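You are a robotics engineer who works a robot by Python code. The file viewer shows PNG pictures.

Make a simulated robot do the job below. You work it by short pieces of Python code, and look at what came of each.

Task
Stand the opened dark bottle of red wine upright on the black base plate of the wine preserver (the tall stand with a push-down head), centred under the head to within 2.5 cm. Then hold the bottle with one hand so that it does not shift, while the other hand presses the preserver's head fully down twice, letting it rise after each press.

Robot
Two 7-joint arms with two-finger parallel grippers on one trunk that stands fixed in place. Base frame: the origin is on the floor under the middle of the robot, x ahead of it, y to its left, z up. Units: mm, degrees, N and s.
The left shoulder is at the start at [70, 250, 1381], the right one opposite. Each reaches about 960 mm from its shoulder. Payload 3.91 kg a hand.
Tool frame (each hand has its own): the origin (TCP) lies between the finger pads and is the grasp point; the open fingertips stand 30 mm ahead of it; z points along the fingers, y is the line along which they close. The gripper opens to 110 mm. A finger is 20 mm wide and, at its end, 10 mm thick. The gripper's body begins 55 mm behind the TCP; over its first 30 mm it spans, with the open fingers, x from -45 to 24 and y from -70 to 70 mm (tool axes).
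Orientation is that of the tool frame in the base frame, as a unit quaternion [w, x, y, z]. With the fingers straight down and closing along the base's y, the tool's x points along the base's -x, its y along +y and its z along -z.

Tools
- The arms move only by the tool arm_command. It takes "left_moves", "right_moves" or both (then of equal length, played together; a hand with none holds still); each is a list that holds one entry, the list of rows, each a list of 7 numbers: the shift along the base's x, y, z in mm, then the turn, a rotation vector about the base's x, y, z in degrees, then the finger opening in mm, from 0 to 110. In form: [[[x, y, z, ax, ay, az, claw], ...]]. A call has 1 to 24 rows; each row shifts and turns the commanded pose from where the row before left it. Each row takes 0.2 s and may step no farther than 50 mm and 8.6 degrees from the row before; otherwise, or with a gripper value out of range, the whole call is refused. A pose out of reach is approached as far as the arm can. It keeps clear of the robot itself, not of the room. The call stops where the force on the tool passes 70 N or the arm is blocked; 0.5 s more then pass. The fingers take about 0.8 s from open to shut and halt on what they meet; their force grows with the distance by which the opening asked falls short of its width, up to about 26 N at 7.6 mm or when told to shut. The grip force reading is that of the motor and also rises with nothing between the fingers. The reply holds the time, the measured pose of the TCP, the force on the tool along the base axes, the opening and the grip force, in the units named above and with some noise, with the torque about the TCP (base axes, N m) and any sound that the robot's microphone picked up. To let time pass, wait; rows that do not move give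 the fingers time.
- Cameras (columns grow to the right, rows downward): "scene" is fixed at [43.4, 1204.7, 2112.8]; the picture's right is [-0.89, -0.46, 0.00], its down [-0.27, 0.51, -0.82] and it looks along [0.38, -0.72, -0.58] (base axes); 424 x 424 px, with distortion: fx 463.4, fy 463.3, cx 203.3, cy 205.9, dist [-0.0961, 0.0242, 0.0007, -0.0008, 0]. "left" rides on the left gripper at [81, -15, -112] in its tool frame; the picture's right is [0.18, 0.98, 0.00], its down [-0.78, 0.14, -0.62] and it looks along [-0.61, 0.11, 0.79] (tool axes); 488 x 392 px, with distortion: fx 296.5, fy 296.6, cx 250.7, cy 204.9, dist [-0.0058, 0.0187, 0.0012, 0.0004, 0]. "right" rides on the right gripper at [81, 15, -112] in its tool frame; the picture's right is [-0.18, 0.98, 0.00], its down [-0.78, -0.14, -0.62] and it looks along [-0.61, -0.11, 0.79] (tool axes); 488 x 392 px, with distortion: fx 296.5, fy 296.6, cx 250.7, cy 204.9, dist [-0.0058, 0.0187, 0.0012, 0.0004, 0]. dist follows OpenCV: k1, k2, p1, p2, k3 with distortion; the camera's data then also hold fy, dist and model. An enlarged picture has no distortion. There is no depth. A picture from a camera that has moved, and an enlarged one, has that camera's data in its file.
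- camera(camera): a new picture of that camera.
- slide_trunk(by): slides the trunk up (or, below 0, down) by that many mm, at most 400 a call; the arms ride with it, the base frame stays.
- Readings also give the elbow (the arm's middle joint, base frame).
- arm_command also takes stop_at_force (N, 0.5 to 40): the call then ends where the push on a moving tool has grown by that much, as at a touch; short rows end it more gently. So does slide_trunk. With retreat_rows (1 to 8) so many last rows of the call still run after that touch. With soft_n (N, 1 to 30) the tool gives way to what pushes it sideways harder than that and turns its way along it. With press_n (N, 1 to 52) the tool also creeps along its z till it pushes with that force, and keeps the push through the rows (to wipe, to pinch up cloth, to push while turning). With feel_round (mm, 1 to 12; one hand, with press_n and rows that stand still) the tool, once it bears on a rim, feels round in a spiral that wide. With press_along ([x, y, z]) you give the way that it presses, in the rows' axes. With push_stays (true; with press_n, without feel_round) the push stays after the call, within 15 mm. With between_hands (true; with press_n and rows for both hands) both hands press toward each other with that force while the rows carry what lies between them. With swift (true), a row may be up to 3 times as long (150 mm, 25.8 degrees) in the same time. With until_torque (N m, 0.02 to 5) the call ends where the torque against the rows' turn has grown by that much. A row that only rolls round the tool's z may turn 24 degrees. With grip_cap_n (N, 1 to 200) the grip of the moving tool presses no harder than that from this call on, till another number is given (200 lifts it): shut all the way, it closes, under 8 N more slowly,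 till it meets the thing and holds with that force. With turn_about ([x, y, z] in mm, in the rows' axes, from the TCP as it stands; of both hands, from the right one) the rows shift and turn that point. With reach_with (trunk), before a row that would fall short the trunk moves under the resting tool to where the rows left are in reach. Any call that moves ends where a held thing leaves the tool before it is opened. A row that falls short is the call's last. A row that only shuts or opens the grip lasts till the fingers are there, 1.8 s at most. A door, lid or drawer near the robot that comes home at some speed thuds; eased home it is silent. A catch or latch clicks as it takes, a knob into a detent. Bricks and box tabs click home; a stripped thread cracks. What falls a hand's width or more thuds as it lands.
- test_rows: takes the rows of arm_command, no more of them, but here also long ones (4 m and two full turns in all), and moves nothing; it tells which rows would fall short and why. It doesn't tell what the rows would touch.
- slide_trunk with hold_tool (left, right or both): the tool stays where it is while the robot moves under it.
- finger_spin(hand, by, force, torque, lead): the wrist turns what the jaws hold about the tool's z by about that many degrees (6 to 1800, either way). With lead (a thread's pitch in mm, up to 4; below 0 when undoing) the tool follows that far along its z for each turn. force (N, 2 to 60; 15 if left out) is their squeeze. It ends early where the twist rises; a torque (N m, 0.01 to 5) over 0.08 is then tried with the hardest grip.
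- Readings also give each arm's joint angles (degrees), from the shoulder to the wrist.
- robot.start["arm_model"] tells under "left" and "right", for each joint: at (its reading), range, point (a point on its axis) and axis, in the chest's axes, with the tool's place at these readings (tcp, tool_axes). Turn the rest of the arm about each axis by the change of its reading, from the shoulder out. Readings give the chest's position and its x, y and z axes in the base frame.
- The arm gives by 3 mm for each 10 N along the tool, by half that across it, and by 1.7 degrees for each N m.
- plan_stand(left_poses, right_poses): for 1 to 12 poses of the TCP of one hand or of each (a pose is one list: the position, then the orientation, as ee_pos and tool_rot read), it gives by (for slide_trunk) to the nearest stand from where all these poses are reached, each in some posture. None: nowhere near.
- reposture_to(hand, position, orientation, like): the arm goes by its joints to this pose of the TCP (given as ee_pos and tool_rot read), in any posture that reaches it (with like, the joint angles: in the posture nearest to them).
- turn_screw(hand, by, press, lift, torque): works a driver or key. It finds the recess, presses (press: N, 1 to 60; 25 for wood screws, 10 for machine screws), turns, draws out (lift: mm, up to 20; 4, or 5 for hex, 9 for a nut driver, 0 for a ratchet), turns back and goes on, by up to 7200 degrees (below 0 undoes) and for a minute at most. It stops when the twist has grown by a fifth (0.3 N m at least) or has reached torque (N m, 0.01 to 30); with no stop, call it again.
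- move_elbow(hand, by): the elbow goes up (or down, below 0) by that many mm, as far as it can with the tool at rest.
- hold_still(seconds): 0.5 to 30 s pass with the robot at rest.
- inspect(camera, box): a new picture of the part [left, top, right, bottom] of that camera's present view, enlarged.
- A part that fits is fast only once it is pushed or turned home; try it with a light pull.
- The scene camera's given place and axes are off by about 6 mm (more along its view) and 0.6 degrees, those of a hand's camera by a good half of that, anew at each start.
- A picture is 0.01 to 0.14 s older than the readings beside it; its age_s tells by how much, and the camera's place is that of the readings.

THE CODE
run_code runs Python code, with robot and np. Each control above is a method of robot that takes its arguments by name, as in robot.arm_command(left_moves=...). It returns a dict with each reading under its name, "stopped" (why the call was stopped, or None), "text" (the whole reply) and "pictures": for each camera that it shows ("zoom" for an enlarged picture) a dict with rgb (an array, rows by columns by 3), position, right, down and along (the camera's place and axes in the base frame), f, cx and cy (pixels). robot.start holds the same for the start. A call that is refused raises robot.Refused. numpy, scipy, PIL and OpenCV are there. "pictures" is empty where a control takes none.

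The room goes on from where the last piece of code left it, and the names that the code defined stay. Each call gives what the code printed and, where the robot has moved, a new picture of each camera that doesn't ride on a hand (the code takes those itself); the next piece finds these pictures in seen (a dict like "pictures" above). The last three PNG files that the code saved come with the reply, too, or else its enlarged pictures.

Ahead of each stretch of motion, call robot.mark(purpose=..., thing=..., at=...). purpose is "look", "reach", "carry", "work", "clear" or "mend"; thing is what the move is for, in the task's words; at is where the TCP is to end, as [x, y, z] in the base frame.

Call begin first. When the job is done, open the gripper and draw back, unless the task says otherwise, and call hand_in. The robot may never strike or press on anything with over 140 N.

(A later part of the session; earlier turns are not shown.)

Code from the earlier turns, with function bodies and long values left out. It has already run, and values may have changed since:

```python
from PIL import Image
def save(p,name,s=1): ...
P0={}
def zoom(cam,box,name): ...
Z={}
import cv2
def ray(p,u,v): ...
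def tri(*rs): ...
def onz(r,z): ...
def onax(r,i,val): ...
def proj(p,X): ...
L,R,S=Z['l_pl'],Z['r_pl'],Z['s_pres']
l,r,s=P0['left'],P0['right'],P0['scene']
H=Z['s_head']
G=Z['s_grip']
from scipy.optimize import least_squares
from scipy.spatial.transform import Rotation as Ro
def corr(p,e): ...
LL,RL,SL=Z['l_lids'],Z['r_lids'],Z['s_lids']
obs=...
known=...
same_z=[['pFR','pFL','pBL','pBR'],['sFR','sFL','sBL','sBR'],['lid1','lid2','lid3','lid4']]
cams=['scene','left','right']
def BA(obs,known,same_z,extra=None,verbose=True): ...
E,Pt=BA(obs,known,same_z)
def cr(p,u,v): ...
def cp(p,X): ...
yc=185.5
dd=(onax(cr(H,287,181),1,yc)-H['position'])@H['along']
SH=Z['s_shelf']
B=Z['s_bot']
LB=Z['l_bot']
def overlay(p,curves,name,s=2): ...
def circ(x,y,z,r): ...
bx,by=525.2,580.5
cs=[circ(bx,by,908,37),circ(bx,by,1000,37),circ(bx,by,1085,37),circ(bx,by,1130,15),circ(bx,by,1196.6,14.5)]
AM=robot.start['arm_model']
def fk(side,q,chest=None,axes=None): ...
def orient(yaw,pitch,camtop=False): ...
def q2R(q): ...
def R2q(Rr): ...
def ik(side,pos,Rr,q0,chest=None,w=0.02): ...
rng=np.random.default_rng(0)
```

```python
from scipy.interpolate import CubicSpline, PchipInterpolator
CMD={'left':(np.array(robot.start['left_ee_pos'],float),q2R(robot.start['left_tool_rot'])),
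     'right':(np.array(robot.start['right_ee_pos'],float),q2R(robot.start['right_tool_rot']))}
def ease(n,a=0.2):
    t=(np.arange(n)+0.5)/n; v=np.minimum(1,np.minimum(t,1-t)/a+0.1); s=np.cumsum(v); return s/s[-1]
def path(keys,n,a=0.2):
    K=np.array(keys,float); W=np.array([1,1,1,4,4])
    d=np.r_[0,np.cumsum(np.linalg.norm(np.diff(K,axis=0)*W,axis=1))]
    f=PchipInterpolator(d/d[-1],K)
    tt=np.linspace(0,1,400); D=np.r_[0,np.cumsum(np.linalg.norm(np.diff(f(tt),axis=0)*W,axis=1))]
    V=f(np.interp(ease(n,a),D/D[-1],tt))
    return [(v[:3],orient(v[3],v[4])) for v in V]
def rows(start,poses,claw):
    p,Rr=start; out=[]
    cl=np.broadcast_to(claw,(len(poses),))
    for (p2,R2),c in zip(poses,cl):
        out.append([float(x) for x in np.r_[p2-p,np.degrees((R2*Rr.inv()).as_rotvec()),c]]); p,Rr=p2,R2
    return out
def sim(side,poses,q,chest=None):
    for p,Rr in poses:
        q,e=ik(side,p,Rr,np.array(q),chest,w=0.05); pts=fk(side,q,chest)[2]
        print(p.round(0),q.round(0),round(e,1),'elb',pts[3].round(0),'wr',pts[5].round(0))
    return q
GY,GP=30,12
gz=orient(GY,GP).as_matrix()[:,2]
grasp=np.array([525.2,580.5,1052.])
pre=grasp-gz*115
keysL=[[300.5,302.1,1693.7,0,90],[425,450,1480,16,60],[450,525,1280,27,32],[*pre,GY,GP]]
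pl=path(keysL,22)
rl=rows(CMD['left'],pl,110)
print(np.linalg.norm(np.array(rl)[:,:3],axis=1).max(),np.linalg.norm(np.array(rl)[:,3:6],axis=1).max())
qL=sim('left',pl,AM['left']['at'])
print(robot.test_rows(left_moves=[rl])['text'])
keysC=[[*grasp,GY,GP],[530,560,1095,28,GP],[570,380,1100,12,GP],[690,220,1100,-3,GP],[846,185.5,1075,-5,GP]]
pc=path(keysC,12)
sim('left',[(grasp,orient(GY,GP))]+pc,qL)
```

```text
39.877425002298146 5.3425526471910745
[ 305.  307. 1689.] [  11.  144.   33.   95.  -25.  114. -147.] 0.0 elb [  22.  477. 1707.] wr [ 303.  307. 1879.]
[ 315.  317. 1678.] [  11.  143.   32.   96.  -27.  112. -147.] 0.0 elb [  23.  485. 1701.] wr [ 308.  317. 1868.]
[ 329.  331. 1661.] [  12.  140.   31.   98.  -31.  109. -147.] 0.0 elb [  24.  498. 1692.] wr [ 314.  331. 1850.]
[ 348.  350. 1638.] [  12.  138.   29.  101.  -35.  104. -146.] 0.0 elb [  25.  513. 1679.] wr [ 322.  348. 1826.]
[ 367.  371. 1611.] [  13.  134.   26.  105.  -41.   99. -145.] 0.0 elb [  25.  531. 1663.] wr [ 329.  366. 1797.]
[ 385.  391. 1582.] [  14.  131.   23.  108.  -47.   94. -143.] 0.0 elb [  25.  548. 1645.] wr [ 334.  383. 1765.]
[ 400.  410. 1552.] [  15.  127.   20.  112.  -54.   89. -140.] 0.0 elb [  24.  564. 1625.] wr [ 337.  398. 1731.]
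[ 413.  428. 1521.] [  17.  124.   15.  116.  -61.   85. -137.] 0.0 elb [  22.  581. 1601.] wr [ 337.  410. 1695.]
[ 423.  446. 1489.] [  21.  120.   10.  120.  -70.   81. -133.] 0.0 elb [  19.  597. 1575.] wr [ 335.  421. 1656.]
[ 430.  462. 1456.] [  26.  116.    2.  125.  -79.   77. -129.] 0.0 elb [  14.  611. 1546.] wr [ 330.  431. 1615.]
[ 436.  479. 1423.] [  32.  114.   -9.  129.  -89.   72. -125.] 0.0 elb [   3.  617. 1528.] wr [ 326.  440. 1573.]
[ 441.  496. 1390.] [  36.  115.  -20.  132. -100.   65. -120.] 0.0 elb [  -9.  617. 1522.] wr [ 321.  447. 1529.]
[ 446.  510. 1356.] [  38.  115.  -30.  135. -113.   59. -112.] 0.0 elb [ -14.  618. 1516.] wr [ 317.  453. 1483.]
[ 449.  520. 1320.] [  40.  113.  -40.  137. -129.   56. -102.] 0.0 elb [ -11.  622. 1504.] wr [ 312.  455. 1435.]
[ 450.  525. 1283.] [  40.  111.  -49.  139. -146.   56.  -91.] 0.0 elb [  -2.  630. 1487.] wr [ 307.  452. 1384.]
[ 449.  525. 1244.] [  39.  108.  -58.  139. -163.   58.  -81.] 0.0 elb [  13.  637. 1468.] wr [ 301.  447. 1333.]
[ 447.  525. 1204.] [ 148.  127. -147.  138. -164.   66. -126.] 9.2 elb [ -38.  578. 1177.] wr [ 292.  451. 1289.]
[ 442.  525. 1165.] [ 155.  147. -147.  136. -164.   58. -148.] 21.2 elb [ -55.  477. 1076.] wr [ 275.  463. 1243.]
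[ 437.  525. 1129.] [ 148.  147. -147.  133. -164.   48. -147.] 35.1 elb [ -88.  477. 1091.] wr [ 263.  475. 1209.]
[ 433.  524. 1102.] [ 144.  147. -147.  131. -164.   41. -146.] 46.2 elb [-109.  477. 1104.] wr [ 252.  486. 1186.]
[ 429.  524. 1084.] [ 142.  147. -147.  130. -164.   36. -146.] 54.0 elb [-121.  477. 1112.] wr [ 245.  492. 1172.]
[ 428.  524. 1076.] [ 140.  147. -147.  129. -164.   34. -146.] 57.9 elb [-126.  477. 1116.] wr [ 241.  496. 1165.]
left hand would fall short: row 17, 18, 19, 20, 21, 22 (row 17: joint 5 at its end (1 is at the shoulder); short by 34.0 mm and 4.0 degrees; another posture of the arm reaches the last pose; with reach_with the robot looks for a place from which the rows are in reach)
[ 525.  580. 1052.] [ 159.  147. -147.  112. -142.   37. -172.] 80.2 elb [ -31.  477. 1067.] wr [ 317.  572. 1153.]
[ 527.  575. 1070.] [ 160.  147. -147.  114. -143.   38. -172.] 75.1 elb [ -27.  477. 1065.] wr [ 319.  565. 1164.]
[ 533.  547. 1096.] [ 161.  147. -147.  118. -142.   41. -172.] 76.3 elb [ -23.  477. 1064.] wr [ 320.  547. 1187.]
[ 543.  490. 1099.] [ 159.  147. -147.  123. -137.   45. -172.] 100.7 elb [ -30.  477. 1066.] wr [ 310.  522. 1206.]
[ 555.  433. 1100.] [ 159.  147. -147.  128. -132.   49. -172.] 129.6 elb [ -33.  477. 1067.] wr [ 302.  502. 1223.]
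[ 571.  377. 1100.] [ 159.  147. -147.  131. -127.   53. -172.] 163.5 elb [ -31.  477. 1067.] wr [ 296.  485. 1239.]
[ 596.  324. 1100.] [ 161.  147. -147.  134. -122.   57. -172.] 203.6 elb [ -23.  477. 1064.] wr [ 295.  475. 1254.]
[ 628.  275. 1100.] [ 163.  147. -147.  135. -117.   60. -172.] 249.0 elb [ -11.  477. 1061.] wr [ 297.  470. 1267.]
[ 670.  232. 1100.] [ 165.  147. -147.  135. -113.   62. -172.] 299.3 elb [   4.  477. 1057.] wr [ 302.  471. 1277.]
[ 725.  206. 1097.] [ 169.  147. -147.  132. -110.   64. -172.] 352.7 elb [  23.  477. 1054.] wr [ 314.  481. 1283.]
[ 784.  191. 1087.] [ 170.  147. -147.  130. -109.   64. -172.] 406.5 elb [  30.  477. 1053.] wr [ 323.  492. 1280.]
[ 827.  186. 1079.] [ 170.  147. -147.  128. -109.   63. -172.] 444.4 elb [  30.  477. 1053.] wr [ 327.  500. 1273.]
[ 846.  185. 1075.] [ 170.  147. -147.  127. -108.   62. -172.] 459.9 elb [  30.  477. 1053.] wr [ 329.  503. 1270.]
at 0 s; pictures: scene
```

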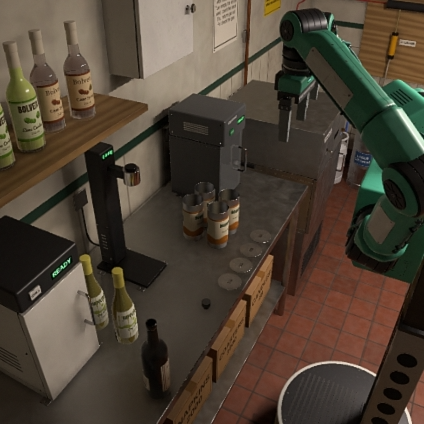

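```python
GY,GP=25,8
gz=orient(GY,GP).as_matrix()[:,2]
grasp=np.array([525.2,580.5,1042.])
pre=grasp-gz*120
q0=np.array(AM['left']['at'])
for top,seed in [(True,[-8,75,-29,120,-34,-59,-64]),(True,[-20,55,0,120,-35,-50,-90]),(True,[-20,30,15,120,-20,-35,-130]),(False,[-9,14,27,120,-2,-29,19])]:
    q1,e=ik('left',pre,orient(GY,GP,top),np.array(seed,float))
    print(top,q1.round(0),e)
    poses=[]
    for t in np.linspace(0,1,25)[1:]:
        p,T,pts=fk('left',q0+(q1-q0)*t); poses.append((p,Ro.from_matrix(T)))
        a=CMD['left'][0]; u=(pre-a)/np.linalg.norm(pre-a)
        if len(poses)%3==0: print('  ',p.round(0),'dev',np.linalg.norm(np.cross(p-a,u)).round(0),'z',T[:,2].round(2),'elb',pts[3].round(0))
    rl=rows(CMD['left'],poses,110)
    print(np.linalg.norm(np.array(rl)[:,:3],axis=1).max(),np.linalg.norm(np.array(rl)[:,3:6],axis=1).max())
    print(robot.test_rows(left_moves=[rl])['text'])
```

```text
True [-20.  87. -38. 124. -46. -75. -48.] 0.006590636945332744
   [ 403.  330. 1628.] dev 89.0 z [ 0.18 -0.26 -0.95] elb [  48.  515. 1680.]
   [ 494.  365. 1553.] dev 164.0 z [ 0.38 -0.42 -0.82] elb [  72.  552. 1644.]
   [ 561.  405. 1468.] dev 215.0 z [ 0.58 -0.47 -0.66] elb [  91.  584. 1601.]
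   [ 598.  445. 1376.] dev 235.0 z [ 0.76 -0.42 -0.51] elb [ 103.  610. 1553.]
   [ 601.  482. 1282.] dev 222.0 z [ 0.89 -0.27 -0.37] elb [ 108.  630. 1502.]
   [ 570.  510. 1192.] dev 175.0 z [ 0.96 -0.07 -0.26] elb [ 105.  643. 1449.]
   [ 507.  526. 1116.] dev 99.0 z [ 0.97  0.17 -0.19] elb [  94.  650. 1397.]
   [ 418.  530. 1059.] dev 0.0 z [ 0.9   0.42 -0.14] elb [  76.  649. 1347.]
42.96417215633526 8.88870370562525
every row is in reach
True [-43.  47.  12. 124. -48. -42. -82.] 0.007946675387257079
   [ 392.  328. 1626.] dev 78.0 z [ 0.12 -0.31 -0.94] elb [  64.  539. 1658.]
   [ 471.  350. 1552.] dev 143.0 z [ 0.26 -0.56 -0.78] elb [  96.  592. 1589.]
   [ 532.  371. 1473.] dev 189.0 z [ 0.43 -0.71 -0.57] elb [ 109.  628. 1507.]
   [ 570.  398. 1390.] dev 211.0 z [ 0.62 -0.71 -0.34] elb [ 102.  648. 1421.]
   [ 581.  430. 1304.] dev 206.0 z [ 0.81 -0.57 -0.16] elb [  73.  649. 1337.]
   [ 561.  467. 1216.] dev 170.0 z [ 0.95 -0.3  -0.06] elb [  27.  631. 1264.]
   [ 506.  503. 1132.] dev 101.0 z [ 1.    0.05 -0.06] elb [ -34.  596. 1207.]
   [ 418.  530. 1059.] dev 0.0 z [ 0.9   0.42 -0.14] elb [-101.  545. 1170.]
41.08695472914622 9.082277279212658
left hand would fall short: row 17, 18, 19, 20, 21, 22, 23, 24 (row 17: joint 7 at its end (1 is at the shoulder); short by 30.0 mm and 8.0 degrees; another posture of the arm reaches the last pose; with reach_with the robot looks for a place from which the rows are in reach)
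True [ -34.   21.   23.  124.  -23.  -24. -127.] 0.00413142790140515
   [ 371.  330. 1635.] dev 59.0 z [ 0.09 -0.39 -0.92] elb [  60.  554. 1641.]
   [ 434.  352. 1576.] dev 110.0 z [ 0.19 -0.71 -0.68] elb [  87.  613. 1550.]
   [ 485.  375. 1517.] dev 149.0 z [ 0.33 -0.87 -0.35] elb [  94.  645. 1445.]
   [ 522.  408. 1452.] dev 174.0 z [ 0.53 -0.85 -0.02] elb [  80.  648. 1336.]
   [ 540.  449. 1374.] dev 179.0 z [ 0.74 -0.64  0.21] elb [  46.  623. 1235.]
   [ 532.  491. 1279.] dev 155.0 z [ 0.92 -0.29  0.27] elb [  -4.  570. 1150.]
   [ 492.  523. 1170.] dev 97.0 z [0.99 0.09 0.14] elb [ -62.  494. 1091.]
   [ 418.  530. 1059.] dev 0.0 z [ 0.9   0.42 -0.14] elb [-119.  400. 1061.]
46.194539735213326 9.757732232280159
every row is in reach
False [-28.  10.  29. 124.   2. -21.  20.] 0.0031330978663178712
   [ 360.  326. 1642.] dev 49.0 z [ 0.07 -0.45 -0.89] elb [  58.  560. 1634.]
   [ 413.  346. 1598.] dev 93.0 z [ 0.14 -0.8  -0.59] elb [  83.  620. 1534.]
   [ 457.  375. 1557.] dev 130.0 z [ 0.27 -0.95 -0.17] elb [  90.  649. 1420.]
   [ 493.  421. 1505.] dev 160.0 z [ 0.46 -0.86  0.23] elb [  77.  643. 1302.]
   [ 515.  476. 1427.] dev 174.0 z [ 0.68 -0.57  0.47] elb [  45.  604. 1195.]
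   [ 513.  525. 1320.] dev 160.0 z [ 0.87 -0.17  0.47] elb [-1.000e+00  5.350e+02  1.108e+03]
   [ 480.  548. 1191.] dev 103.0 z [0.95 0.2  0.24] elb [ -52.  442. 1051.]
   [ 418.  530. 1059.] dev 0.0 z [ 0.9   0.42 -0.14] elb [ -99.  332. 1027.]
50.23458369066862 14.839377800247066
every row is in reach
at 0 s; pictures: scene
```

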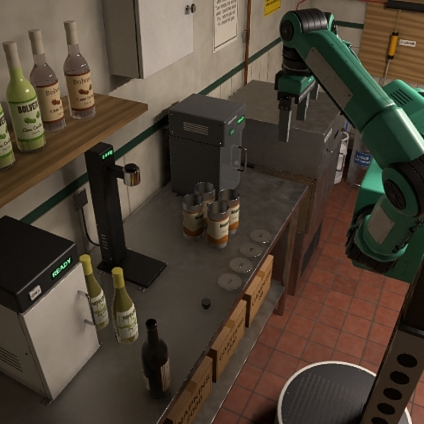

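```python
GY,GP=8,8
Rg=orient(GY,GP,True); gz=Rg.as_matrix()[:,2]
grasp=np.array([525.2,580.5,1042.])
pre=grasp-gz*112
R0=CMD['left'][1]
rv=(Rg*R0.inv()).as_rotvec(); print(np.degrees(rv),np.degrees(np.linalg.norm(rv)))
ax=rv/np.linalg.norm(rv); ang=np.linalg.norm(rv)
if (Ro.from_rotvec(rv/2)*R0).as_matrix()[1,2]>0: rv=-ax*(2*np.pi-ang)
print(np.degrees(rv))
def bez(P,t):
    P=[np.array(p,float) for p in P]
    while len(P)>1: P=[a+(b-a)*t for a,b in zip(P,P[1:])]
    return P[0]
hand=np.array([[x,y,z] for x in(-10,10) for y in(-65,-55,55,65) for z in(30,0,-30)]+[[x,y,z] for x in(-45,0,24) for y in(-70,-35,0,35,70) for z in(-55,-85)]+[[x,y,z] for x in(60,110) for y in(-45,0,45) for z in(-85,-140)],float)
def clear(p,Rr,c=(525,580.5),rad=37,top=1200):
    W=Rr.apply(hand)+p; dr=np.hypot(W[:,0]-c[0],W[:,1]-c[1])-rad; dz=np.maximum(W[:,2]-top,0)
    return np.hypot(np.maximum(dr,0),dz).min()
CP=[CMD['left'][0],[470,400,1530],[420,540,1330],pre]
def appr(ts): return [(bez(CP,t),Ro.from_rotvec(rv*t)*R0) for t in ts]
ts=ease(24,0.1)
pl=appr(ts)
rl=rows(CMD['left'],pl,110)
print(np.linalg.norm(np.array(rl)[:,:3],axis=1).max(),np.linalg.norm(np.array(rl)[:,3:6],axis=1).max())
print([round(clear(*x)) for x in pl])
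qL=sim('left',pl,AM['left']['at'])
print(robot.test_rows(left_moves=[rl])['text'])
rest=[(grasp,Rg),(np.array([560,400,1090.]),orient(0,GP,True)),(np.array([690,230,1090.]),orient(-10,GP,True)),(np.array([846,185.5,1053.]),orient(-15,GP,True))]
print(robot.test_rows(left_moves=[rows(CMD['left'],appr(ease(20,0.1))+rest,110)])['text'])
sim('left',rest,qL)
```

```text
[ 114.0654483     7.84438485 -131.21470919] 174.03953796931674
[-121.87841748   -8.38168986  140.20232546]
36.13207925547079 8.427211270272679
[524, 499, 466, 434, 403, 373, 343, 315, 287, 261, 235, 211, 188, 165, 143, 115, 80, 46, 24, 29, 39, 49, 57, 60]
[ 307.  306. 1687.] [  11.  144.   33.   94.  -23.  114. -146.] 0.0 elb [  23.  479. 1706.] wr [ 307.  312. 1877.]
[ 323.  316. 1670.] [  11.  142.   30.   96.  -23.  110. -142.] 0.0 elb [  26.  491. 1697.] wr [ 321.  335. 1859.]
[ 342.  330. 1647.] [  11.  138.   26.   98.  -23.  104. -138.] 0.0 elb [  28.  509. 1683.] wr [ 335.  367. 1834.]
[ 359.  344. 1624.] [  12.  135.   22.  100.  -23.   99. -133.] 0.0 elb [  28.  528. 1666.] wr [ 346.  398. 1806.]
[ 373.  359. 1600.] [  14.  131.   18.  102.  -23.   94. -129.] 0.0 elb [  26.  546. 1646.] wr [ 352.  428. 1776.]
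[ 385.  374. 1576.] [  16.  128.   14.  104.  -24.   88. -124.] 0.0 elb [  22.  565. 1623.] wr [ 355.  456. 1744.]
[ 396.  389. 1551.] [  19.  124.    8.  107.  -26.   83. -120.] 0.0 elb [  15.  582. 1598.] wr [ 354.  483. 1710.]
[ 404.  403. 1525.] [  24.  120.    0.  109.  -27.   77. -116.] 0.0 elb [   6.  597. 1571.] wr [ 351.  508. 1675.]
[ 411.  418. 1499.] [  31.  118.   -9.  111.  -28.   71. -113.] 0.0 elb [  -7.  605. 1549.] wr [ 345.  530. 1638.]
[ 416.  433. 1472.] [  37.  118.  -20.  114.  -27.   64. -113.] 0.0 elb [ -24.  607. 1537.] wr [ 337.  549. 1599.]
[ 420.  447. 1444.] [  42.  119.  -31.  116.  -25.   57. -113.] 0.0 elb [ -40.  605. 1529.] wr [ 327.  565. 1560.]
[ 423.  461. 1416.] [  46.  120.  -41.  118.  -22.   50. -115.] 0.0 elb [ -54.  604. 1522.] wr [ 316.  579. 1520.]
[ 425.  474. 1388.] [  50.  120.  -50.  120.  -18.   43. -117.] 0.0 elb [ -65.  603. 1513.] wr [ 304.  589. 1479.]
[ 426.  487. 1358.] [  54.  120.  -59.  121.  -14.   36. -119.] 0.0 elb [ -74.  604. 1500.] wr [ 292.  596. 1438.]
[ 426.  500. 1328.] [  59.  120.  -69.  122.  -10.   30. -123.] 0.0 elb [ -81.  607. 1482.] wr [ 280.  600. 1397.]
[ 425.  511. 1297.] [  65.  119.  -80.  123.   -5.   24. -127.] 0.0 elb [ -88.  610. 1457.] wr [ 268.  601. 1356.]
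[ 424.  522. 1266.] [  75.  119.  -92.  124.    1.   19. -131.] 0.0 elb [ -96.  612. 1425.] wr [ 257.  599. 1315.]
[ 422.  532. 1233.] [  87.  119. -106.  124.    5.   14. -136.] 0.1 elb [-106.  610. 1384.] wr [ 248.  594. 1275.]
[ 421.  541. 1200.] [ 100.  121. -120.  123.    8.   10. -138.] 0.0 elb [-116.  602. 1336.] wr [ 240.  587. 1235.]
[ 419.  549. 1166.] [ 113.  125. -132.  122.    8.    6. -140.] 0.0 elb [-126.  585. 1283.] wr [ 234.  578. 1197.]
[ 418.  555. 1131.] [ 123.  131. -141.  121.    8.    2. -141.] 0.0 elb [-134.  560. 1230.] wr [ 230.  566. 1159.]
[ 416.  561. 1095.] [ 130.  137. -147.  119.   14.   -1. -148.] 2.1 elb [-138.  530. 1183.] wr [ 227.  555. 1124.]
[ 416.  564. 1069.] [ 135.  145. -147.  119.   37.   -9. -172.] 15.6 elb [-142.  491. 1141.] wr [ 224.  544. 1114.]
[ 415.  565. 1058.] [ 137.  147. -147.  119.   38.  -11. -172.] 20.3 elb [-141.  477. 1128.] wr [ 223.  542. 1109.]
left hand would fall short: row 22, 23, 24 (row 22: joint 3 at its end (1 is at the shoulder); short by 5.0 mm and 1.0 degrees; another posture of the arm reaches the last pose; with reach_with the robot looks for a place from which the rows are in reach)
left hand would fall short: row 19, 20, 21, 22, 23, 24 (row 19: joint 3 at its end (1 is at the shoulder); short by 28.0 mm and 6.0 degrees; another posture of the arm reaches the last pose; with reach_with the robot looks for a place from which the rows are in reach)
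[ 525.  580. 1042.] [ 156.  147. -147.  113.   42.  -32. -172.] 79.5 elb [ -48.  477. 1073.] wr [ 304.  566. 1146.]
[ 560.  400. 1090.] [ 157.  147. -147.  130.   54.  -49. -172.] 146.4 elb [ -42.  477. 1070.] wr [ 294.  490. 1228.]
[ 690.  230. 1090.] [ 166.  147. -147.  133.   69.  -62. -172.] 317.5 elb [  10.  477. 1056.] wr [ 308.  477. 1276.]
[ 846.  186. 1053.] [ 170.  147. -147.  126.   74.  -63. -172.] 466.4 elb [  30.  477. 1053.] wr [ 332.  507. 1267.]
at 0 s; pictures: scene
```

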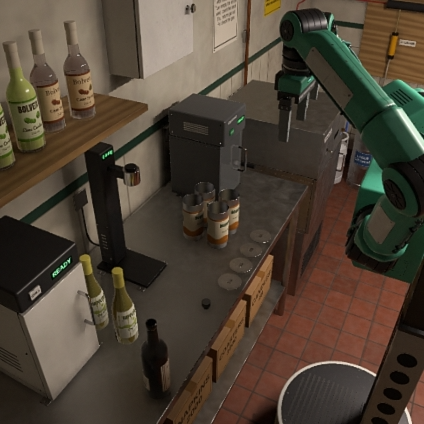

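```python
import time
def mkfast(side):
    m=AM[side]; Pn=np.array(m['point']); An=np.array(m['axis']); An/=np.linalg.norm(An,axis=1)[:,None]
    Ks=[np.array([[0,-a[2],a[1]],[a[2],0,-a[0]],[-a[1],a[0],0]]) for a in An]; K2=[k@k for k in Ks]
    at=np.array(m['at']); tcp0=np.array(m['tcp']); T0=np.array(m['tool_axes']).T
    c0=np.array(robot.start['chest position']); A=np.array(robot.start['chest axes']).T; I=np.eye(3)
    def f(q):
        Rm=A.copy(); t=c0.copy(); ps=np.zeros((7,3)); as_=np.zeros((7,3)); d=np.radians(q-at)
        for i in range(7):
            ps[i]=Rm@Pn[i]+t; as_[i]=Rm@An[i]
            Ri=I+np.sin(d[i])*Ks[i]+(1-np.cos(d[i]))*K2[i]
            Rm=Rm@Ri; t=ps[i]-Rm@Pn[i]
        p=Rm@tcp0+t
        return p,Rm@T0,np.vstack([np.cross(as_,p-ps).T/200,as_.T]),ps
    return f
FF={s_:mkfast(s_) for s_ in('left','right')}
def fsim(side,poses,q):
    q=np.array(q,float); Q=[];EL=[]
    for p,Rr in poses:
        M=Rr.as_matrix()
        for it in range(3):
            pp,T,J,ps=FF[side](q); D=M@T.T
            e=np.r_[(p-pp)/200,0.5*(D[2,1]-D[1,2]),0.5*(D[0,2]-D[2,0]),0.5*(D[1,0]-D[0,1])]
            q=q+np.degrees(J.T@np.linalg.solve(J@J.T+1e-4*np.eye(6),e))
        Q.append(q);EL.append(ps[3])
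    return np.array(Q),np.array(EL)
lo,hi=np.array(AM['left']['range']).T
def build(x,n=24,a=0.1):
    gy=x[0]; Rg=orient(gy,GP,True); pre=grasp-Rg.as_matrix()[:,2]*112
    rv=(Rg*R0.inv()).as_rotvec(); ang=np.linalg.norm(rv)
    if (Ro.from_rotvec(rv/2)*R0).as_matrix()[1,2]>0: rv=-rv/ang*(2*np.pi-ang)
    CP=[CMD['left'][0],[x[1],x[2],1500],[x[3],x[4],x[5]],pre]
    ps=[(bez(CP,t),Ro.from_rotvec(np.radians(x[6:9])*4*t*(1-t))*Ro.from_rotvec(rv*t)*R0) for t in ease(n,a)]
    rest=[(grasp,Rg),(np.array([560,400,1090.]),orient(gy*0.5-3,GP,True)),(np.array([690,230,1090.]),orient(-8,GP,True)),(np.array([846,185.5,1053.]),orient(-15,GP,True))]
    return ps,rest
def score(x):
    ps,rest=build(x); Q,EL=fsim('left',ps+rest,q0)
    marg=np.minimum(Q-lo,hi-Q)[6:].min(); cl=min(clear(*p) for p in ps[10:])
    dq=np.abs(np.diff(Q[:24],axis=0)).max()
    rl=np.array(rows(CMD['left'],ps,110)); ln=np.linalg.norm(rl[:,:3],axis=1).sum(); rot=np.linalg.norm(rl[:,3:6],axis=1).sum()
    return ln+2*rot+20*max(0,18-marg)+20*max(0,42-cl)+20*max(0,dq-14),(marg,cl,dq,ln,rot)
xl=np.array([10,380,250,380,300,1060,-35,-35,-35.]);xh=np.array([45,700,500,620,540,1330,35,35,35.])
t0=time.time(); res=[]
while time.time()-t0<25:
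    x=rng.uniform(xl,xh); res.append((score(x),x))
res.sort(key=lambda a:a[0][0]); print(len(res))
while time.time()-t0<50:
    x=np.clip(res[rng.integers(5)][1]+rng.normal(size=9)*(xh-xl)*0.08,xl,xh); res.append((score(x),x)); res.sort(key=lambda a:a[0][0])
for a,x in res[:5]: print(round(a[0]),np.round(a[1]),x.round(0))
xb=res[0][1]; ps,rest=build(xb); Q,EL=fsim('left',ps+rest,q0)
for p,q,e in zip(ps+rest,Q,EL): print(p[0].round(0),p[1].as_matrix()[:,2].round(2),q.round(0),e.round(0))
```

```text
2217
1174 [ 18.  43.  14. 737. 217.] [  17.  491.  336.  394.  300. 1256.  -30.  -11.  -30.]
1177 [ 18.  42.  14. 731. 223.] [  15.  504.  419.  380.  300. 1299.  -35.  -12.  -35.]
1180 [ 18.  44.  14. 732. 224.] [  16.  487.  345.  380.  300. 1290.  -35.  -13.  -35.]
1180 [ 20.  42.  14. 737. 221.] [  15.  521.  404.  380.  300. 1289.  -30.  -19.  -35.]
1180 [ 19.  43.  14. 735. 222.] [  16.  517.  412.  380.  300. 1290.  -33.  -16.  -33.]
[ 308.  303. 1686.] [ 0.01 -0.06 -1.  ] [  11.  143.   33.   95.  -23.  112. -146.] [  24.  483. 1703.]
[ 325.  306. 1666.] [ 0.04 -0.2  -0.98] [  11.  139.   32.   97.  -21.  106. -144.] [  30.  507. 1685.]
[ 346.  310. 1639.] [ 0.07 -0.38 -0.92] [  11.  133.   29.  100.  -19.   98. -142.] [  37.  538. 1657.]
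[ 364.  313. 1611.] [ 0.08 -0.53 -0.84] [  10.  126.   27.  104.  -17.   90. -141.] [  45.  568. 1624.]
[ 378.  316. 1583.] [ 0.08 -0.67 -0.74] [  10.  120.   24.  107.  -16.   83. -139.] [  53.  593. 1586.]
[ 391.  318. 1554.] [ 0.09 -0.77 -0.63] [  10.  113.   21.  110.  -15.   77. -137.] [  60.  615. 1545.]
[ 400.  321. 1526.] [ 0.09 -0.86 -0.51] [  11.  106.   16.  113.  -15.   72. -135.] [  67.  633. 1498.]
[ 408.  325. 1496.] [ 0.11 -0.92 -0.39] [  16.   97.   10.  116.  -18.   69. -130.] [  76.  647. 1436.]
[ 414.  328. 1467.] [ 0.13 -0.95 -0.27] [   4.   84.   24.  118.  -25.   67. -120.] [  91.  648. 1334.]
[ 418.  333. 1437.] [ 0.17 -0.97 -0.17] [   1.   74.   26.  120.  -30.   66. -114.] [  90.  638. 1281.]
[ 420.  338. 1407.] [ 0.22 -0.97 -0.08] [  -5.   67.   29.  121.  -33.   64. -110.] [  76.  623. 1233.]
[ 422.  345. 1378.] [ 0.28 -0.96  0.  ] [ -11.   61.   31.  123.  -35.   61. -107.] [  54.  606. 1197.]
[ 422.  352. 1348.] [ 0.36 -0.93  0.06] [ -16.   56.   33.  124.  -36.   58. -104.] [  27.  589. 1170.]
[ 421.  362. 1318.] [ 0.45 -0.89  0.1 ] [ -22.   52.   34.  124.  -38.   54. -102.] [-1.000e+00  5.710e+02  1.152e+03]
[ 420.  373. 1288.] [ 0.54 -0.83  0.12] [ -27.   48.   35.  125.  -39.   50. -100.] [ -31.  555. 1140.]
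[ 419.  386. 1258.] [ 0.64 -0.76  0.13] [-31.  44.  36. 126. -41.  46. -97.] [ -59.  539. 1134.]
[ 417.  401. 1229.] [ 0.74 -0.67  0.11] [-36.  41.  36. 126. -43.  40. -95.] [ -86.  524. 1133.]
[ 416.  418. 1200.] [ 0.83 -0.55  0.08] [-39.  39.  35. 126. -45.  33. -92.] [-109.  512. 1136.]
[ 415.  438. 1171.] [ 0.91 -0.42  0.04] [-43.  38.  34. 126. -48.  25. -89.] [-127.  504. 1141.]
[ 415.  461. 1142.] [ 0.96 -0.27 -0.01] [-45.  37.  32. 126. -50.  15. -86.] [-139.  502. 1150.]
[ 415.  486. 1114.] [ 0.99 -0.1  -0.06] [-47.  39.  29. 125. -51.   3. -84.] [-143.  508. 1160.]
[ 416.  515. 1086.] [ 0.99  0.09 -0.11] [-48.  41.  25. 123. -51. -11. -82.] [-136.  520. 1169.]
[ 418.  538. 1066.] [ 0.96  0.23 -0.13] [-46.  42.  21. 121. -49. -21. -83.] [-126.  525. 1166.]
[ 419.  548. 1058.] [ 0.95  0.29 -0.14] [-45.  42.  20. 120. -48. -24. -84.] [-122.  524. 1161.]
[ 525.  580. 1042.] [ 0.95  0.29 -0.14] [-25.  51.   6. 106. -43. -25. -84.] [ -14.  563. 1145.]
[ 560.  400. 1090.] [ 0.99  0.1  -0.14] [ -8.  54. -16. 120. -33. -39. -97.] [  59.  572. 1141.]
[ 690.  230. 1090.] [ 0.98 -0.14 -0.14] [  25.   39.  -43.  104.  -24.  -36. -110.] [ 210.  495. 1095.]
[ 846.  186. 1053.] [ 0.96 -0.26 -0.14] [  42.   23.  -47.   67.  -23.  -14. -113.] [ 329.  394. 1110.]
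at 0 s; pictures: none, as the robot has not moved
```

```python
ps20,rest=build(xb,20)
print(robot.test_rows(left_moves=[rows(CMD['left'],ps20+rest,110)])['text'])
RY,RP=30,38
Rp=orient(RY,RP); Mp=Rp.as_matrix()
cap=np.array([846.3,185.5,1359.5])
touch=cap-Mp@np.array([10,0,30.])
print('touch',touch)
wait=touch-Mp[:,2]*150+[0,0,-20]
print('wait',wait)
pr=path([[347,11.4,1631.6,0,90],[*wait,RY,RP]],16)
more=[(touch+[0,0,15],Rp),(touch-[0,0,50],Rp),(touch-[0,0,110],Rp)]
Q,EL=fsim('right',pr+more,AM['right']['at'])
for p,q,e in zip(pr+more,Q,EL): print(p[0].round(0),q.round(0),e.round(0))
print(robot.test_rows(right_moves=[rows(CMD['right'],pr+more,0)])['text'])
print('elbow in scene',cp(s,[-140,520,1160]),cp(s,[0,600,1145]))
for z in (750,900): print('side table',onz(cr(l,910/2,192/2),z),onz(cr(l,975/2,95/2),z), onz(cr(l,750/2,75/2),0))
```

```text
every row is in reach
touch [ 831.15866485  176.75814607 1385.8499518 ]
wait [ 728.79306518  117.65733955 1458.19917309]
[ 354.   13. 1628.] [132.  12. -69.  88. -46. 115. -87.] [ 360. -316. 1649.]
[ 370.   18. 1621.] [131.  12. -70.  88. -50. 115. -90.] [ 365. -314. 1645.]
[ 396.   25. 1610.] [130.  11. -70.  88. -56. 113. -94.] [ 372. -310. 1637.]
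[ 424.   33. 1597.] [128.  11. -72.  87. -62. 111. -99.] [ 380. -307. 1629.]
[ 453.   41. 1584.] [ 126.   11.  -73.   87.  -68.  109. -104.] [ 387. -305. 1620.]
[ 481.   49. 1571.] [ 125.   10.  -74.   87.  -73.  106. -108.] [ 394. -304. 1610.]
[ 509.   57. 1558.] [ 123.   10.  -76.   87.  -79.  102. -112.] [ 401. -303. 1600.]
[ 538.   65. 1545.] [ 121.   10.  -77.   86.  -84.   98. -116.] [ 408. -302. 1589.]
[ 566.   72. 1532.] [ 119.   10.  -78.   86.  -88.   94. -119.] [ 415. -301. 1578.]
[ 595.   80. 1519.] [ 117.   10.  -80.   85.  -93.   89. -122.] [ 422. -300. 1565.]
[ 623.   88. 1506.] [ 115.   10.  -81.   84.  -97.   84. -125.] [ 429. -299. 1551.]
[ 652.   96. 1493.] [ 113.   10.  -82.   82. -101.   78. -128.] [ 436. -298. 1537.]
[ 680.  104. 1480.] [ 110.    9.  -83.   80. -105.   73. -131.] [ 443. -295. 1522.]
[ 705.  111. 1469.] [ 108.    9.  -83.   78. -108.   67. -133.] [ 448. -292. 1507.]
[ 721.  116. 1462.] [ 107.    8.  -84.   76. -110.   64. -135.] [ 452. -289. 1498.]
[ 729.  118. 1458.] [ 106.    8.  -84.   75. -111.   62. -136.] [ 453. -288. 1493.]
[ 831.  177. 1401.] [ 100.   -9.  -84.   41. -108.   52. -154.] [ 457. -171. 1450.]
[ 831.  177. 1336.] [  95.   -7.  -87.   45. -112.   48. -149.] [ 463. -180. 1419.]
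[ 831.  177. 1276.] [  91.   -7.  -90.   47. -116.   44. -145.] [ 466. -184. 1389.]
every row is in reach
elbow in scene [423.00078117 420.9775598 ] [350.71648406 429.27578264]
side table [ 423.5 1039.2  750. ] [ 270.7 1047.7  750. ] [362.8 976.2   0. ]
side table [394.8 932.1 900. ] [263.8 939.5 900. ] [362.8 976.2   0. ]
at 0 s; pictures: scene
```

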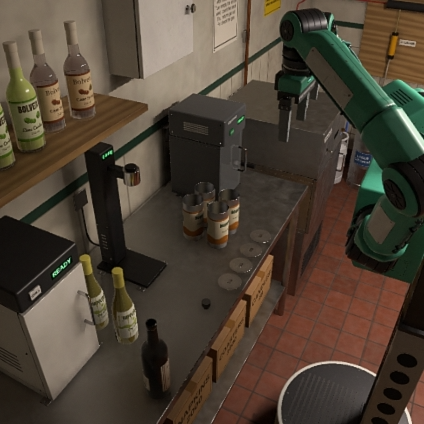

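```python
GY=float(xb[0]); Rg=orient(GY,GP,True); gz=Rg.as_matrix()[:,2]; pre=grasp-gz*112
rv=(Rg*R0.inv()).as_rotvec(); ang=np.linalg.norm(rv)
if (Ro.from_rotvec(rv/2)*R0).as_matrix()[1,2]>0: rv=-rv/ang*(2*np.pi-ang)
CP=[CMD['left'][0].copy(),[xb[1],xb[2],1500],[xb[3],xb[4],xb[5]],pre]
def ap(t): return (bez(CP,t),Ro.from_rotvec(np.radians(xb[6:9])*4*t*(1-t))*Ro.from_rotvec(rv*t)*R0)
def resample(fn,t0,t1,n,a=0.15,vmax=45,wmax=8.4):
    tt=np.linspace(t0,t1,300); PP=[fn(t) for t in tt]
    d=[max(np.linalg.norm(b[0]-a_[0])/vmax,np.degrees((b[1]*a_[1].inv()).magnitude())/wmax) for a_,b in zip(PP,PP[1:])]
    D=np.r_[0,np.cumsum(d)]
    return [fn(t) for t in np.interp(ease(n,a),D/D[-1],tt)]
def mx(rl): rl=np.array(rl); return np.linalg.norm(rl[:,:3],axis=1).max(),np.linalg.norm(rl[:,3:6],axis=1).max()
T1=0.9
while True:
    pl=resample(ap,0,T1,24,0.08); rl=rows(CMD['left'],pl,110)
    if mx(rl)[1]<8.55: break
    T1-=0.01
print(T1,mx(rl),pl[-1][0])
tr=robot.test_rows(left_moves=[rl])['text']; print(tr)
assert 'every row' in tr
robot.mark(purpose='reach',thing='opened dark bottle of red wine',at=[float(v) for v in grasp])
res=robot.arm_command(left_moves=[rl]); CMD['left']=pl[-1]
print(res['text'])
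def snap(c,name,s_=2):
    p=robot.camera(camera=c)['pictures'][c]; p['cam']=c; save(p,name+'.png',s_); return p
l1=snap('left','l1')
```

```text
0.9 (np.float64(30.142527434678613), np.float64(8.506654942686417)) [ 414.85857086  481.60404006 1118.48242393]
every row is in reach
t: 6.0
left_ee_pos: [413.3, 479.5, 1119.7]
left_tool_rot: [0.035, 0.724, -0.061, 0.686]
left_wrist_force: [-0.3, -0.3, -0.7]
left_ft_torque: [-0.07, 0.01, 0.0]
left_width: 110.2
left_grip_force: 0.1
left_joint angles: [-46.8, 37.4, 29.9, 125.5, -56.9, 6.2, -78.9]
left_elbow: [-147.0, 500.8, 1159.3]
right_ee_pos: [347.0, 11.6, 1631.5]
right_tool_rot: [-0.001, 0.001, 1.0, -0.001]
right_wrist_force: [0.6, -0.3, 0.0]
right_ft_torque: [0.01, 0.05, -0.06]
right_width: 110.4
right_grip_force: 0.0
right_joint angles: [132.2, 12.9, -68.7, 88.6, -44.6, 115.1, -85.4]
right_elbow: [357.2, -320.5, 1653.1]
left joints allow a turn about the tool's z of: [110.0, -360.0]
trunk travel left (down, up): [-816.0, 124.0]
chest position: [1.9, 1.8, 1381.9]
chest axes: [[1.0, 0.0, -0.0017], [0.0, 1.0, -0.0014], [0.0017, 0.0014, 1.0]]
at 6 s; pictures: scene, l1.png
```

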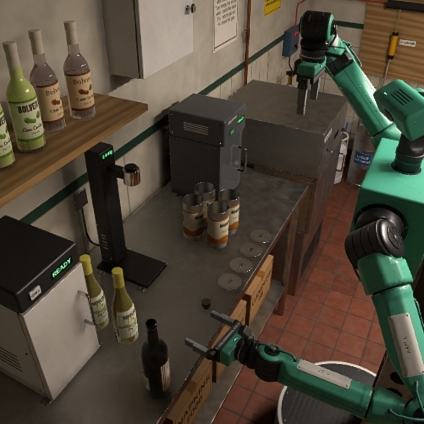

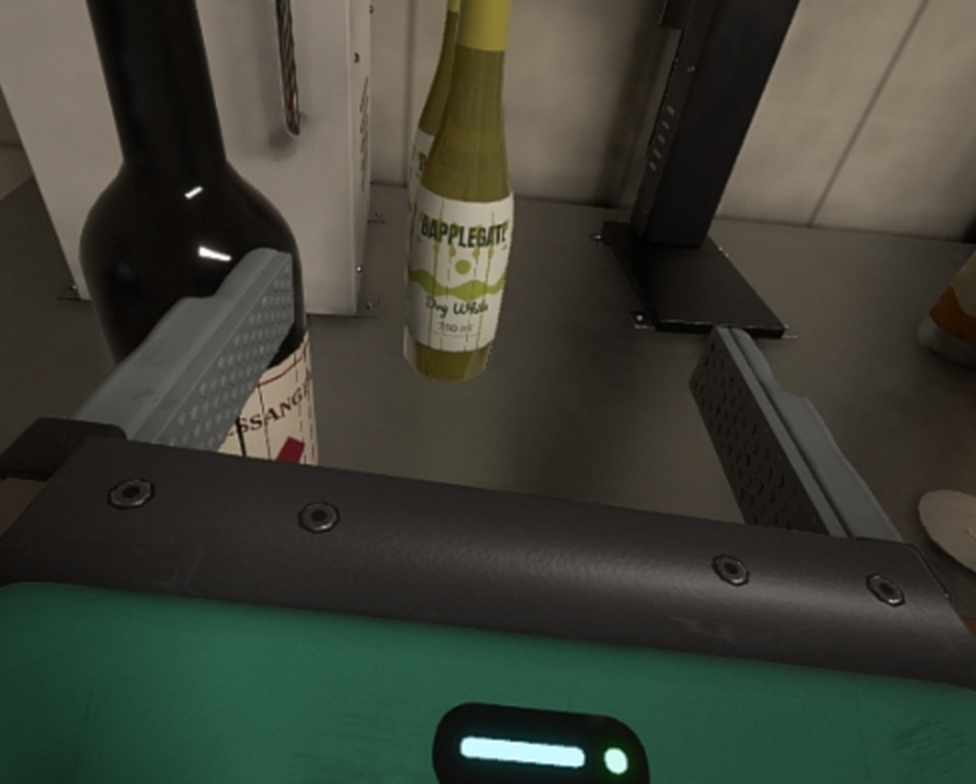

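```python
cs=[circ(bx,by,z,r_) for z,r_ in[(908,37),(1000,37),(1042,37),(1085,37),(1130,15),(1170,14)]]+[[Pt[k] for k in('pFR','pFL','pBL','pBR','pFR')]]+[circ(715.5,463.4,908,38)]
overlay(l1,cs,'o1.png')
Z['l1_pl']=zoom('left',[285,90,410,185],'l1_pl'); Z['l1_pl']['cam']='left'
overlay(Z['l1_pl'],[],'l1_pl.png')
for k in('pFR','pFL','pBL','sFR','sFL','sBL'): print(k,cp(Z['l1_pl'],Pt[k])*2)
```

```text
l1_pl (392, 488, 3) {'position': array([ 309.1,  505.1, 1207.9]), 'right': array([-0.1265, -0.9809,  0.1483]), 'down': array([-0.668 , -0.0263, -0.7436]), 'along': array([ 0.7333, -0.1932, -0.6519]), 'f': 1158.0, 'cx': -134.1, 'cy': 459.4, 'age_s': 0.025}
pFR [819.18913447 596.95009677]
pFL [327.50568489 564.73722969]
pBL [102.84800746 173.99586486]
sFR [814.75013616 586.44139405]
sFL [247.96821701 549.70433766]
sBL [ 86.0741098  238.23251362]
at 6 s; pictures: o1.png, l1_pl.png
```

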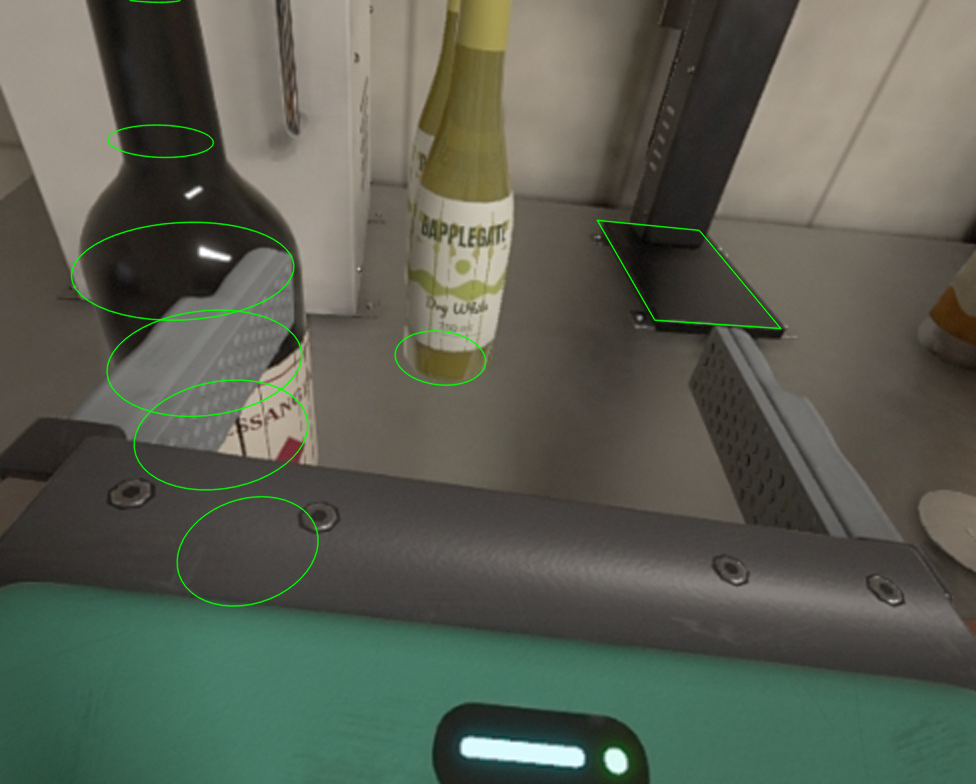

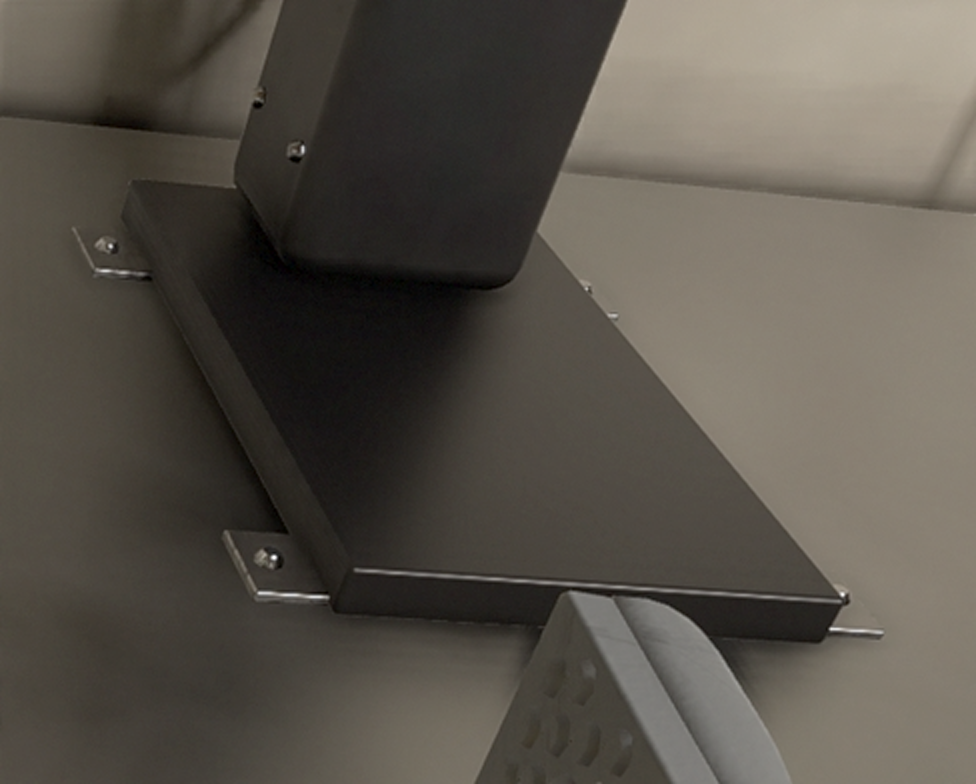

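```python
L1=Z['l1_pl']
for k,(u,v) in {'pFR':(843,601),'pFL':(351,569),'pBL':(132,180),'sFR':(838,595),'sFL':(268,558),'sBL':(106,245),'sBR':(583,288)}.items(): obs[k].append((L1,u/2,v/2))
obs['neck']=[(l1,166/2,130/2),(B,204,143)]
obs['w1b']=[(l1,481/2,45/2),(S,160,385)]
def extra(P): return list((P['neck'][:2]-P['mouth'][:2])/0.5)+list((P['w1b'][:2]-P['w1'][:2])/2)
obs.pop('w1b')
def extra(P): return list((P['neck'][:2]-P['mouth'][:2])/1.0)
E,Pt=BA(obs,known,same_z,extra)
bx,by=Pt['mouth'][:2]; zc=Pt['sFL'][2]-4
cs=[circ(bx,by,z,r_) for z,r_ in[(zc,37),(1000,37),(1042,37),(1085,37),(1130,15),(1170,14)]]+[[Pt[k] for k in('pFR','pFL','pBL','pBR','pFR')]]+[circ(*Pt['w1'][:2],zc,38)]
overlay(l1,cs,'o1.png');overlay(B,cs[:6],'o2.png')
yc=np.mean([Pt[k][1] for k in('pFR','pFL','sFR','sFL','sBR','sBL')])
print(yc,'cap top',onax(cr(H,287,181),1,yc))
```

```text
cost 20.25802739905885 81
scene [ 0.03 -0.15 -0.12 -2.95  2.82  0.96]
left [ 0.36 -0.5  -0.2  -0.02  0.84  3.44]
right [ 0.02 -0.02  0.29  0.87  1.31  3.54]
pFR [775.2 113.  919. ] [2.9 1.6 2.8]
pFL [775.3 249.9 919.3] [3.  1.1 2.8]
pBL [1001.1  250.   919.4] [4.  1.2 2.8]
pBR [1000.6  112.1  919.2] [4.  1.8 2.9]
sFR [793.6 100.3 909.8] [3.1 1.7 2.9]
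sFL [794.3 262.8 909.6] [3.1 1.1 2.9]
sBL [971.4 262.4 910. ] [3.9 1.1 2.9]
sBR [971.6 100.  909.9] [3.9 1.7 2.9]
mouth [ 525.1  577.4 1196.5] [2.1 0.8 2.3]
lid1 [526.1  82.7 910.7] [2.4 1.7 3.4]
lid2 [525.7 -16.8 910.8] [2.4 2.  3.5]
lid3 [ 525.8 -116.1  910.7] [2.4 2.4 3.5]
lid4 [ 525.6 -215.3  910.7] [2.5 2.9 3.5]
cork [545.8 231.5 935.7] [2.4 1.2 3.3]
corner [ 468.4 -683.2  907.3] [3.  6.4 4.6]
w1 [ 715.1  459.7 1194.7] [2.8 1.2 2.3]
neck [ 525.   578.2 1132.6] [2.1 1.  1.9]
181.3915725337537 cap top [ 846.4  181.4 1358.1]
at 6 s; pictures: o1.png, o2.png
```

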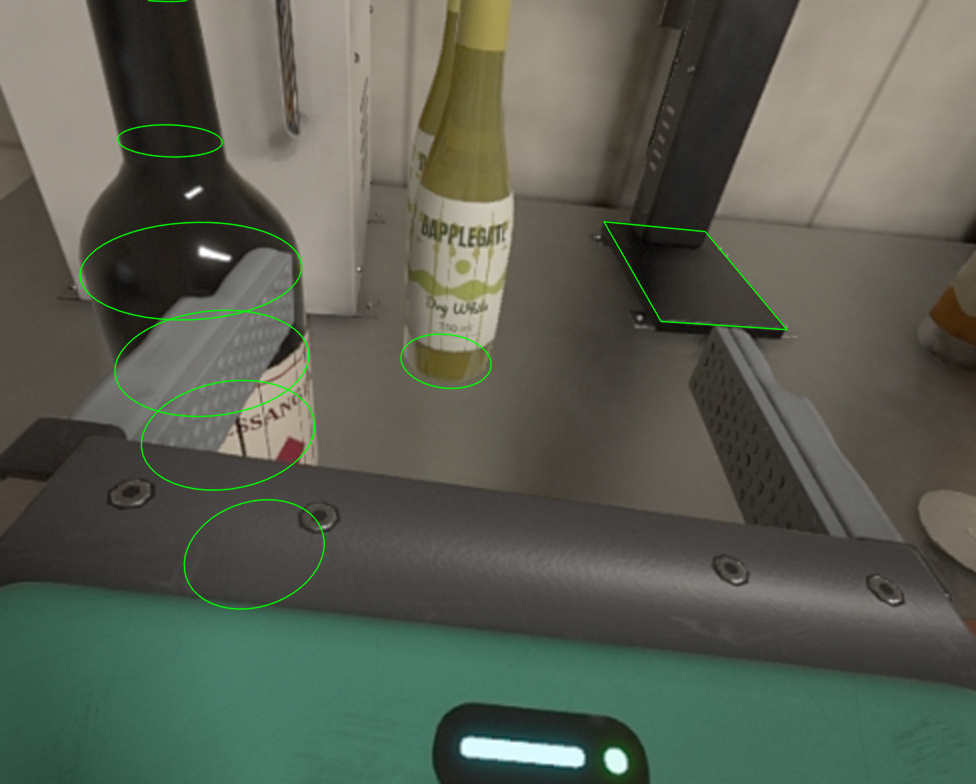

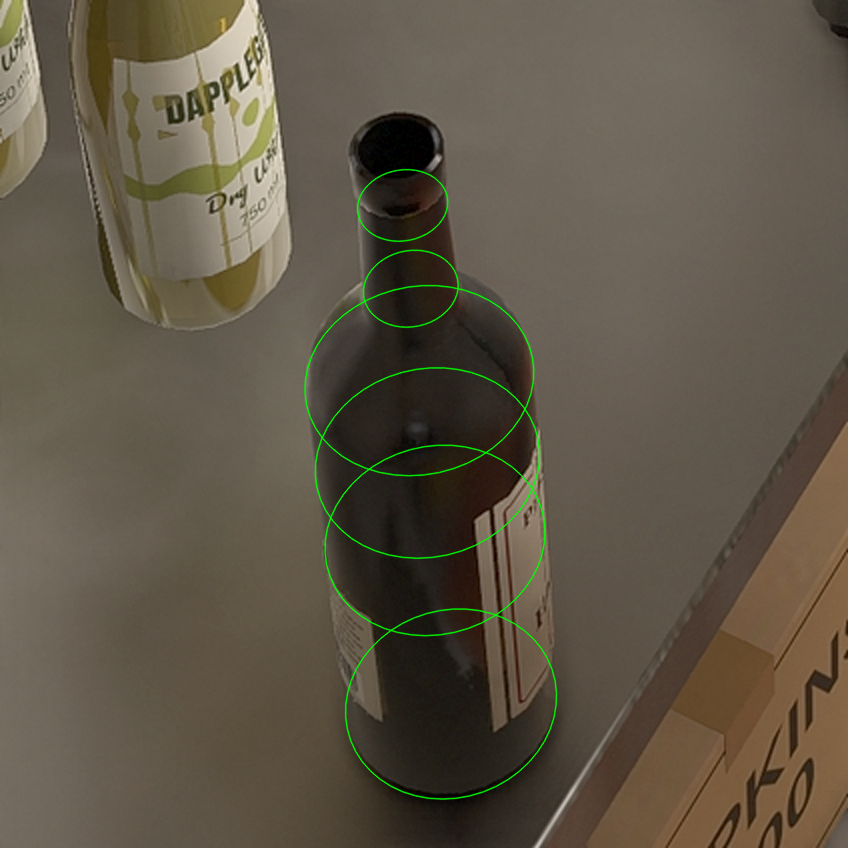

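```python
grasp=np.array([525.1,577.6,1048.])
p0,Rs=CMD['left']
rv2=(Rg*Rs.inv()).as_rotvec()
CP2=[p0,grasp-gz*125+[0,-5,0],grasp-gz*125,grasp]
def ap2(t): 
    u=min(1,t/0.6); u=1-(1-u)**2
    return (bez(CP2,t),Ro.from_rotvec(rv2*u)*Rs)
pl=resample(ap2,0,1,13,0.3,vmax=30,wmax=8)
print([round(clear(*x,c=(525.1,577.6))) for x in pl])
rl=rows(CMD['left'],pl,110); print(mx(rl))
rl+= [[0,0,0,0,0,0,c] for c in (96,84,76,68,0,0)]
tr=robot.test_rows(left_moves=[rl])['text']; print(tr)
assert 'every row' in tr and min(clear(*x,c=(525.1,577.6)) for x in pl)>12
res=robot.arm_command(left_moves=[rl]); CMD['left']=pl[-1]
print(res['text'])
l2=snap('left','l2')
z2=zoom('scene',[100,290,230,420],'z2')
```

```text
[43, 44, 47, 52, 56, 54, 43, 30, 21, 18, 20, 18, 14]
(np.float64(21.168509906313794), np.float64(5.6456489006414055))
every row is in reach
t: 11.8
left_ee_pos: [521.7, 575.4, 1047.4]
left_tool_rot: [-0.097, 0.746, 0.114, 0.648]
left_wrist_force: [0.6, -0.9, 0.2]
left_mean force: [-0.44, -0.36, -0.01]
left_ft_torque: [-0.02, -0.07, -0.01]
left_width: 73.0
left_grip_force: 25.7
left_joint angles: [-26.2, 52.9, 5.9, 107.5, -43.0, -27.6, -82.0]
left_elbow: [-21.2, 570.6, 1156.1]
right_ee_pos: [347.5, 11.9, 1631.4]
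right_tool_rot: [-0.002, 0.001, 1.0, -0.001]
right_wrist_force: [-0.1, 1.1, 0.1]
right_mean force: [-0.01, 0.11, -0.01]
right_ft_torque: [-0.02, 0.03, 0.0]
right_width: 110.4
right_grip_force: 0.1
right_joint angles: [132.3, 13.0, -68.6, 88.7, -44.5, 115.1, -85.3]
right_elbow: [360.1, -321.2, 1651.6]
left joints allow a turn about the tool's z of: [120.0, -320.0]
trunk travel left (down, up): [-816.0, 124.0]
chest position: [3.0, 2.4, 1381.8]
chest axes: [[1.0, 0.0, -0.0026], [0.0, 1.0, -0.0018], [0.0026, 0.0018, 1.0]]
z2 (424, 424, 3) {'position': array([  43.4, 1204.7, 2112.8]), 'right': array([-0.887 , -0.4617,  0.    ]), 'down': array([-0.2668,  0.5126, -0.8161]), 'along': array([ 0.3768, -0.7239, -0.5779]), 'f': 1457.0, 'cx': 335.1, 'cy': -265.3, 'age_s': 0.033}
at 12 s; pictures: scene, l2.png, z2.png
```

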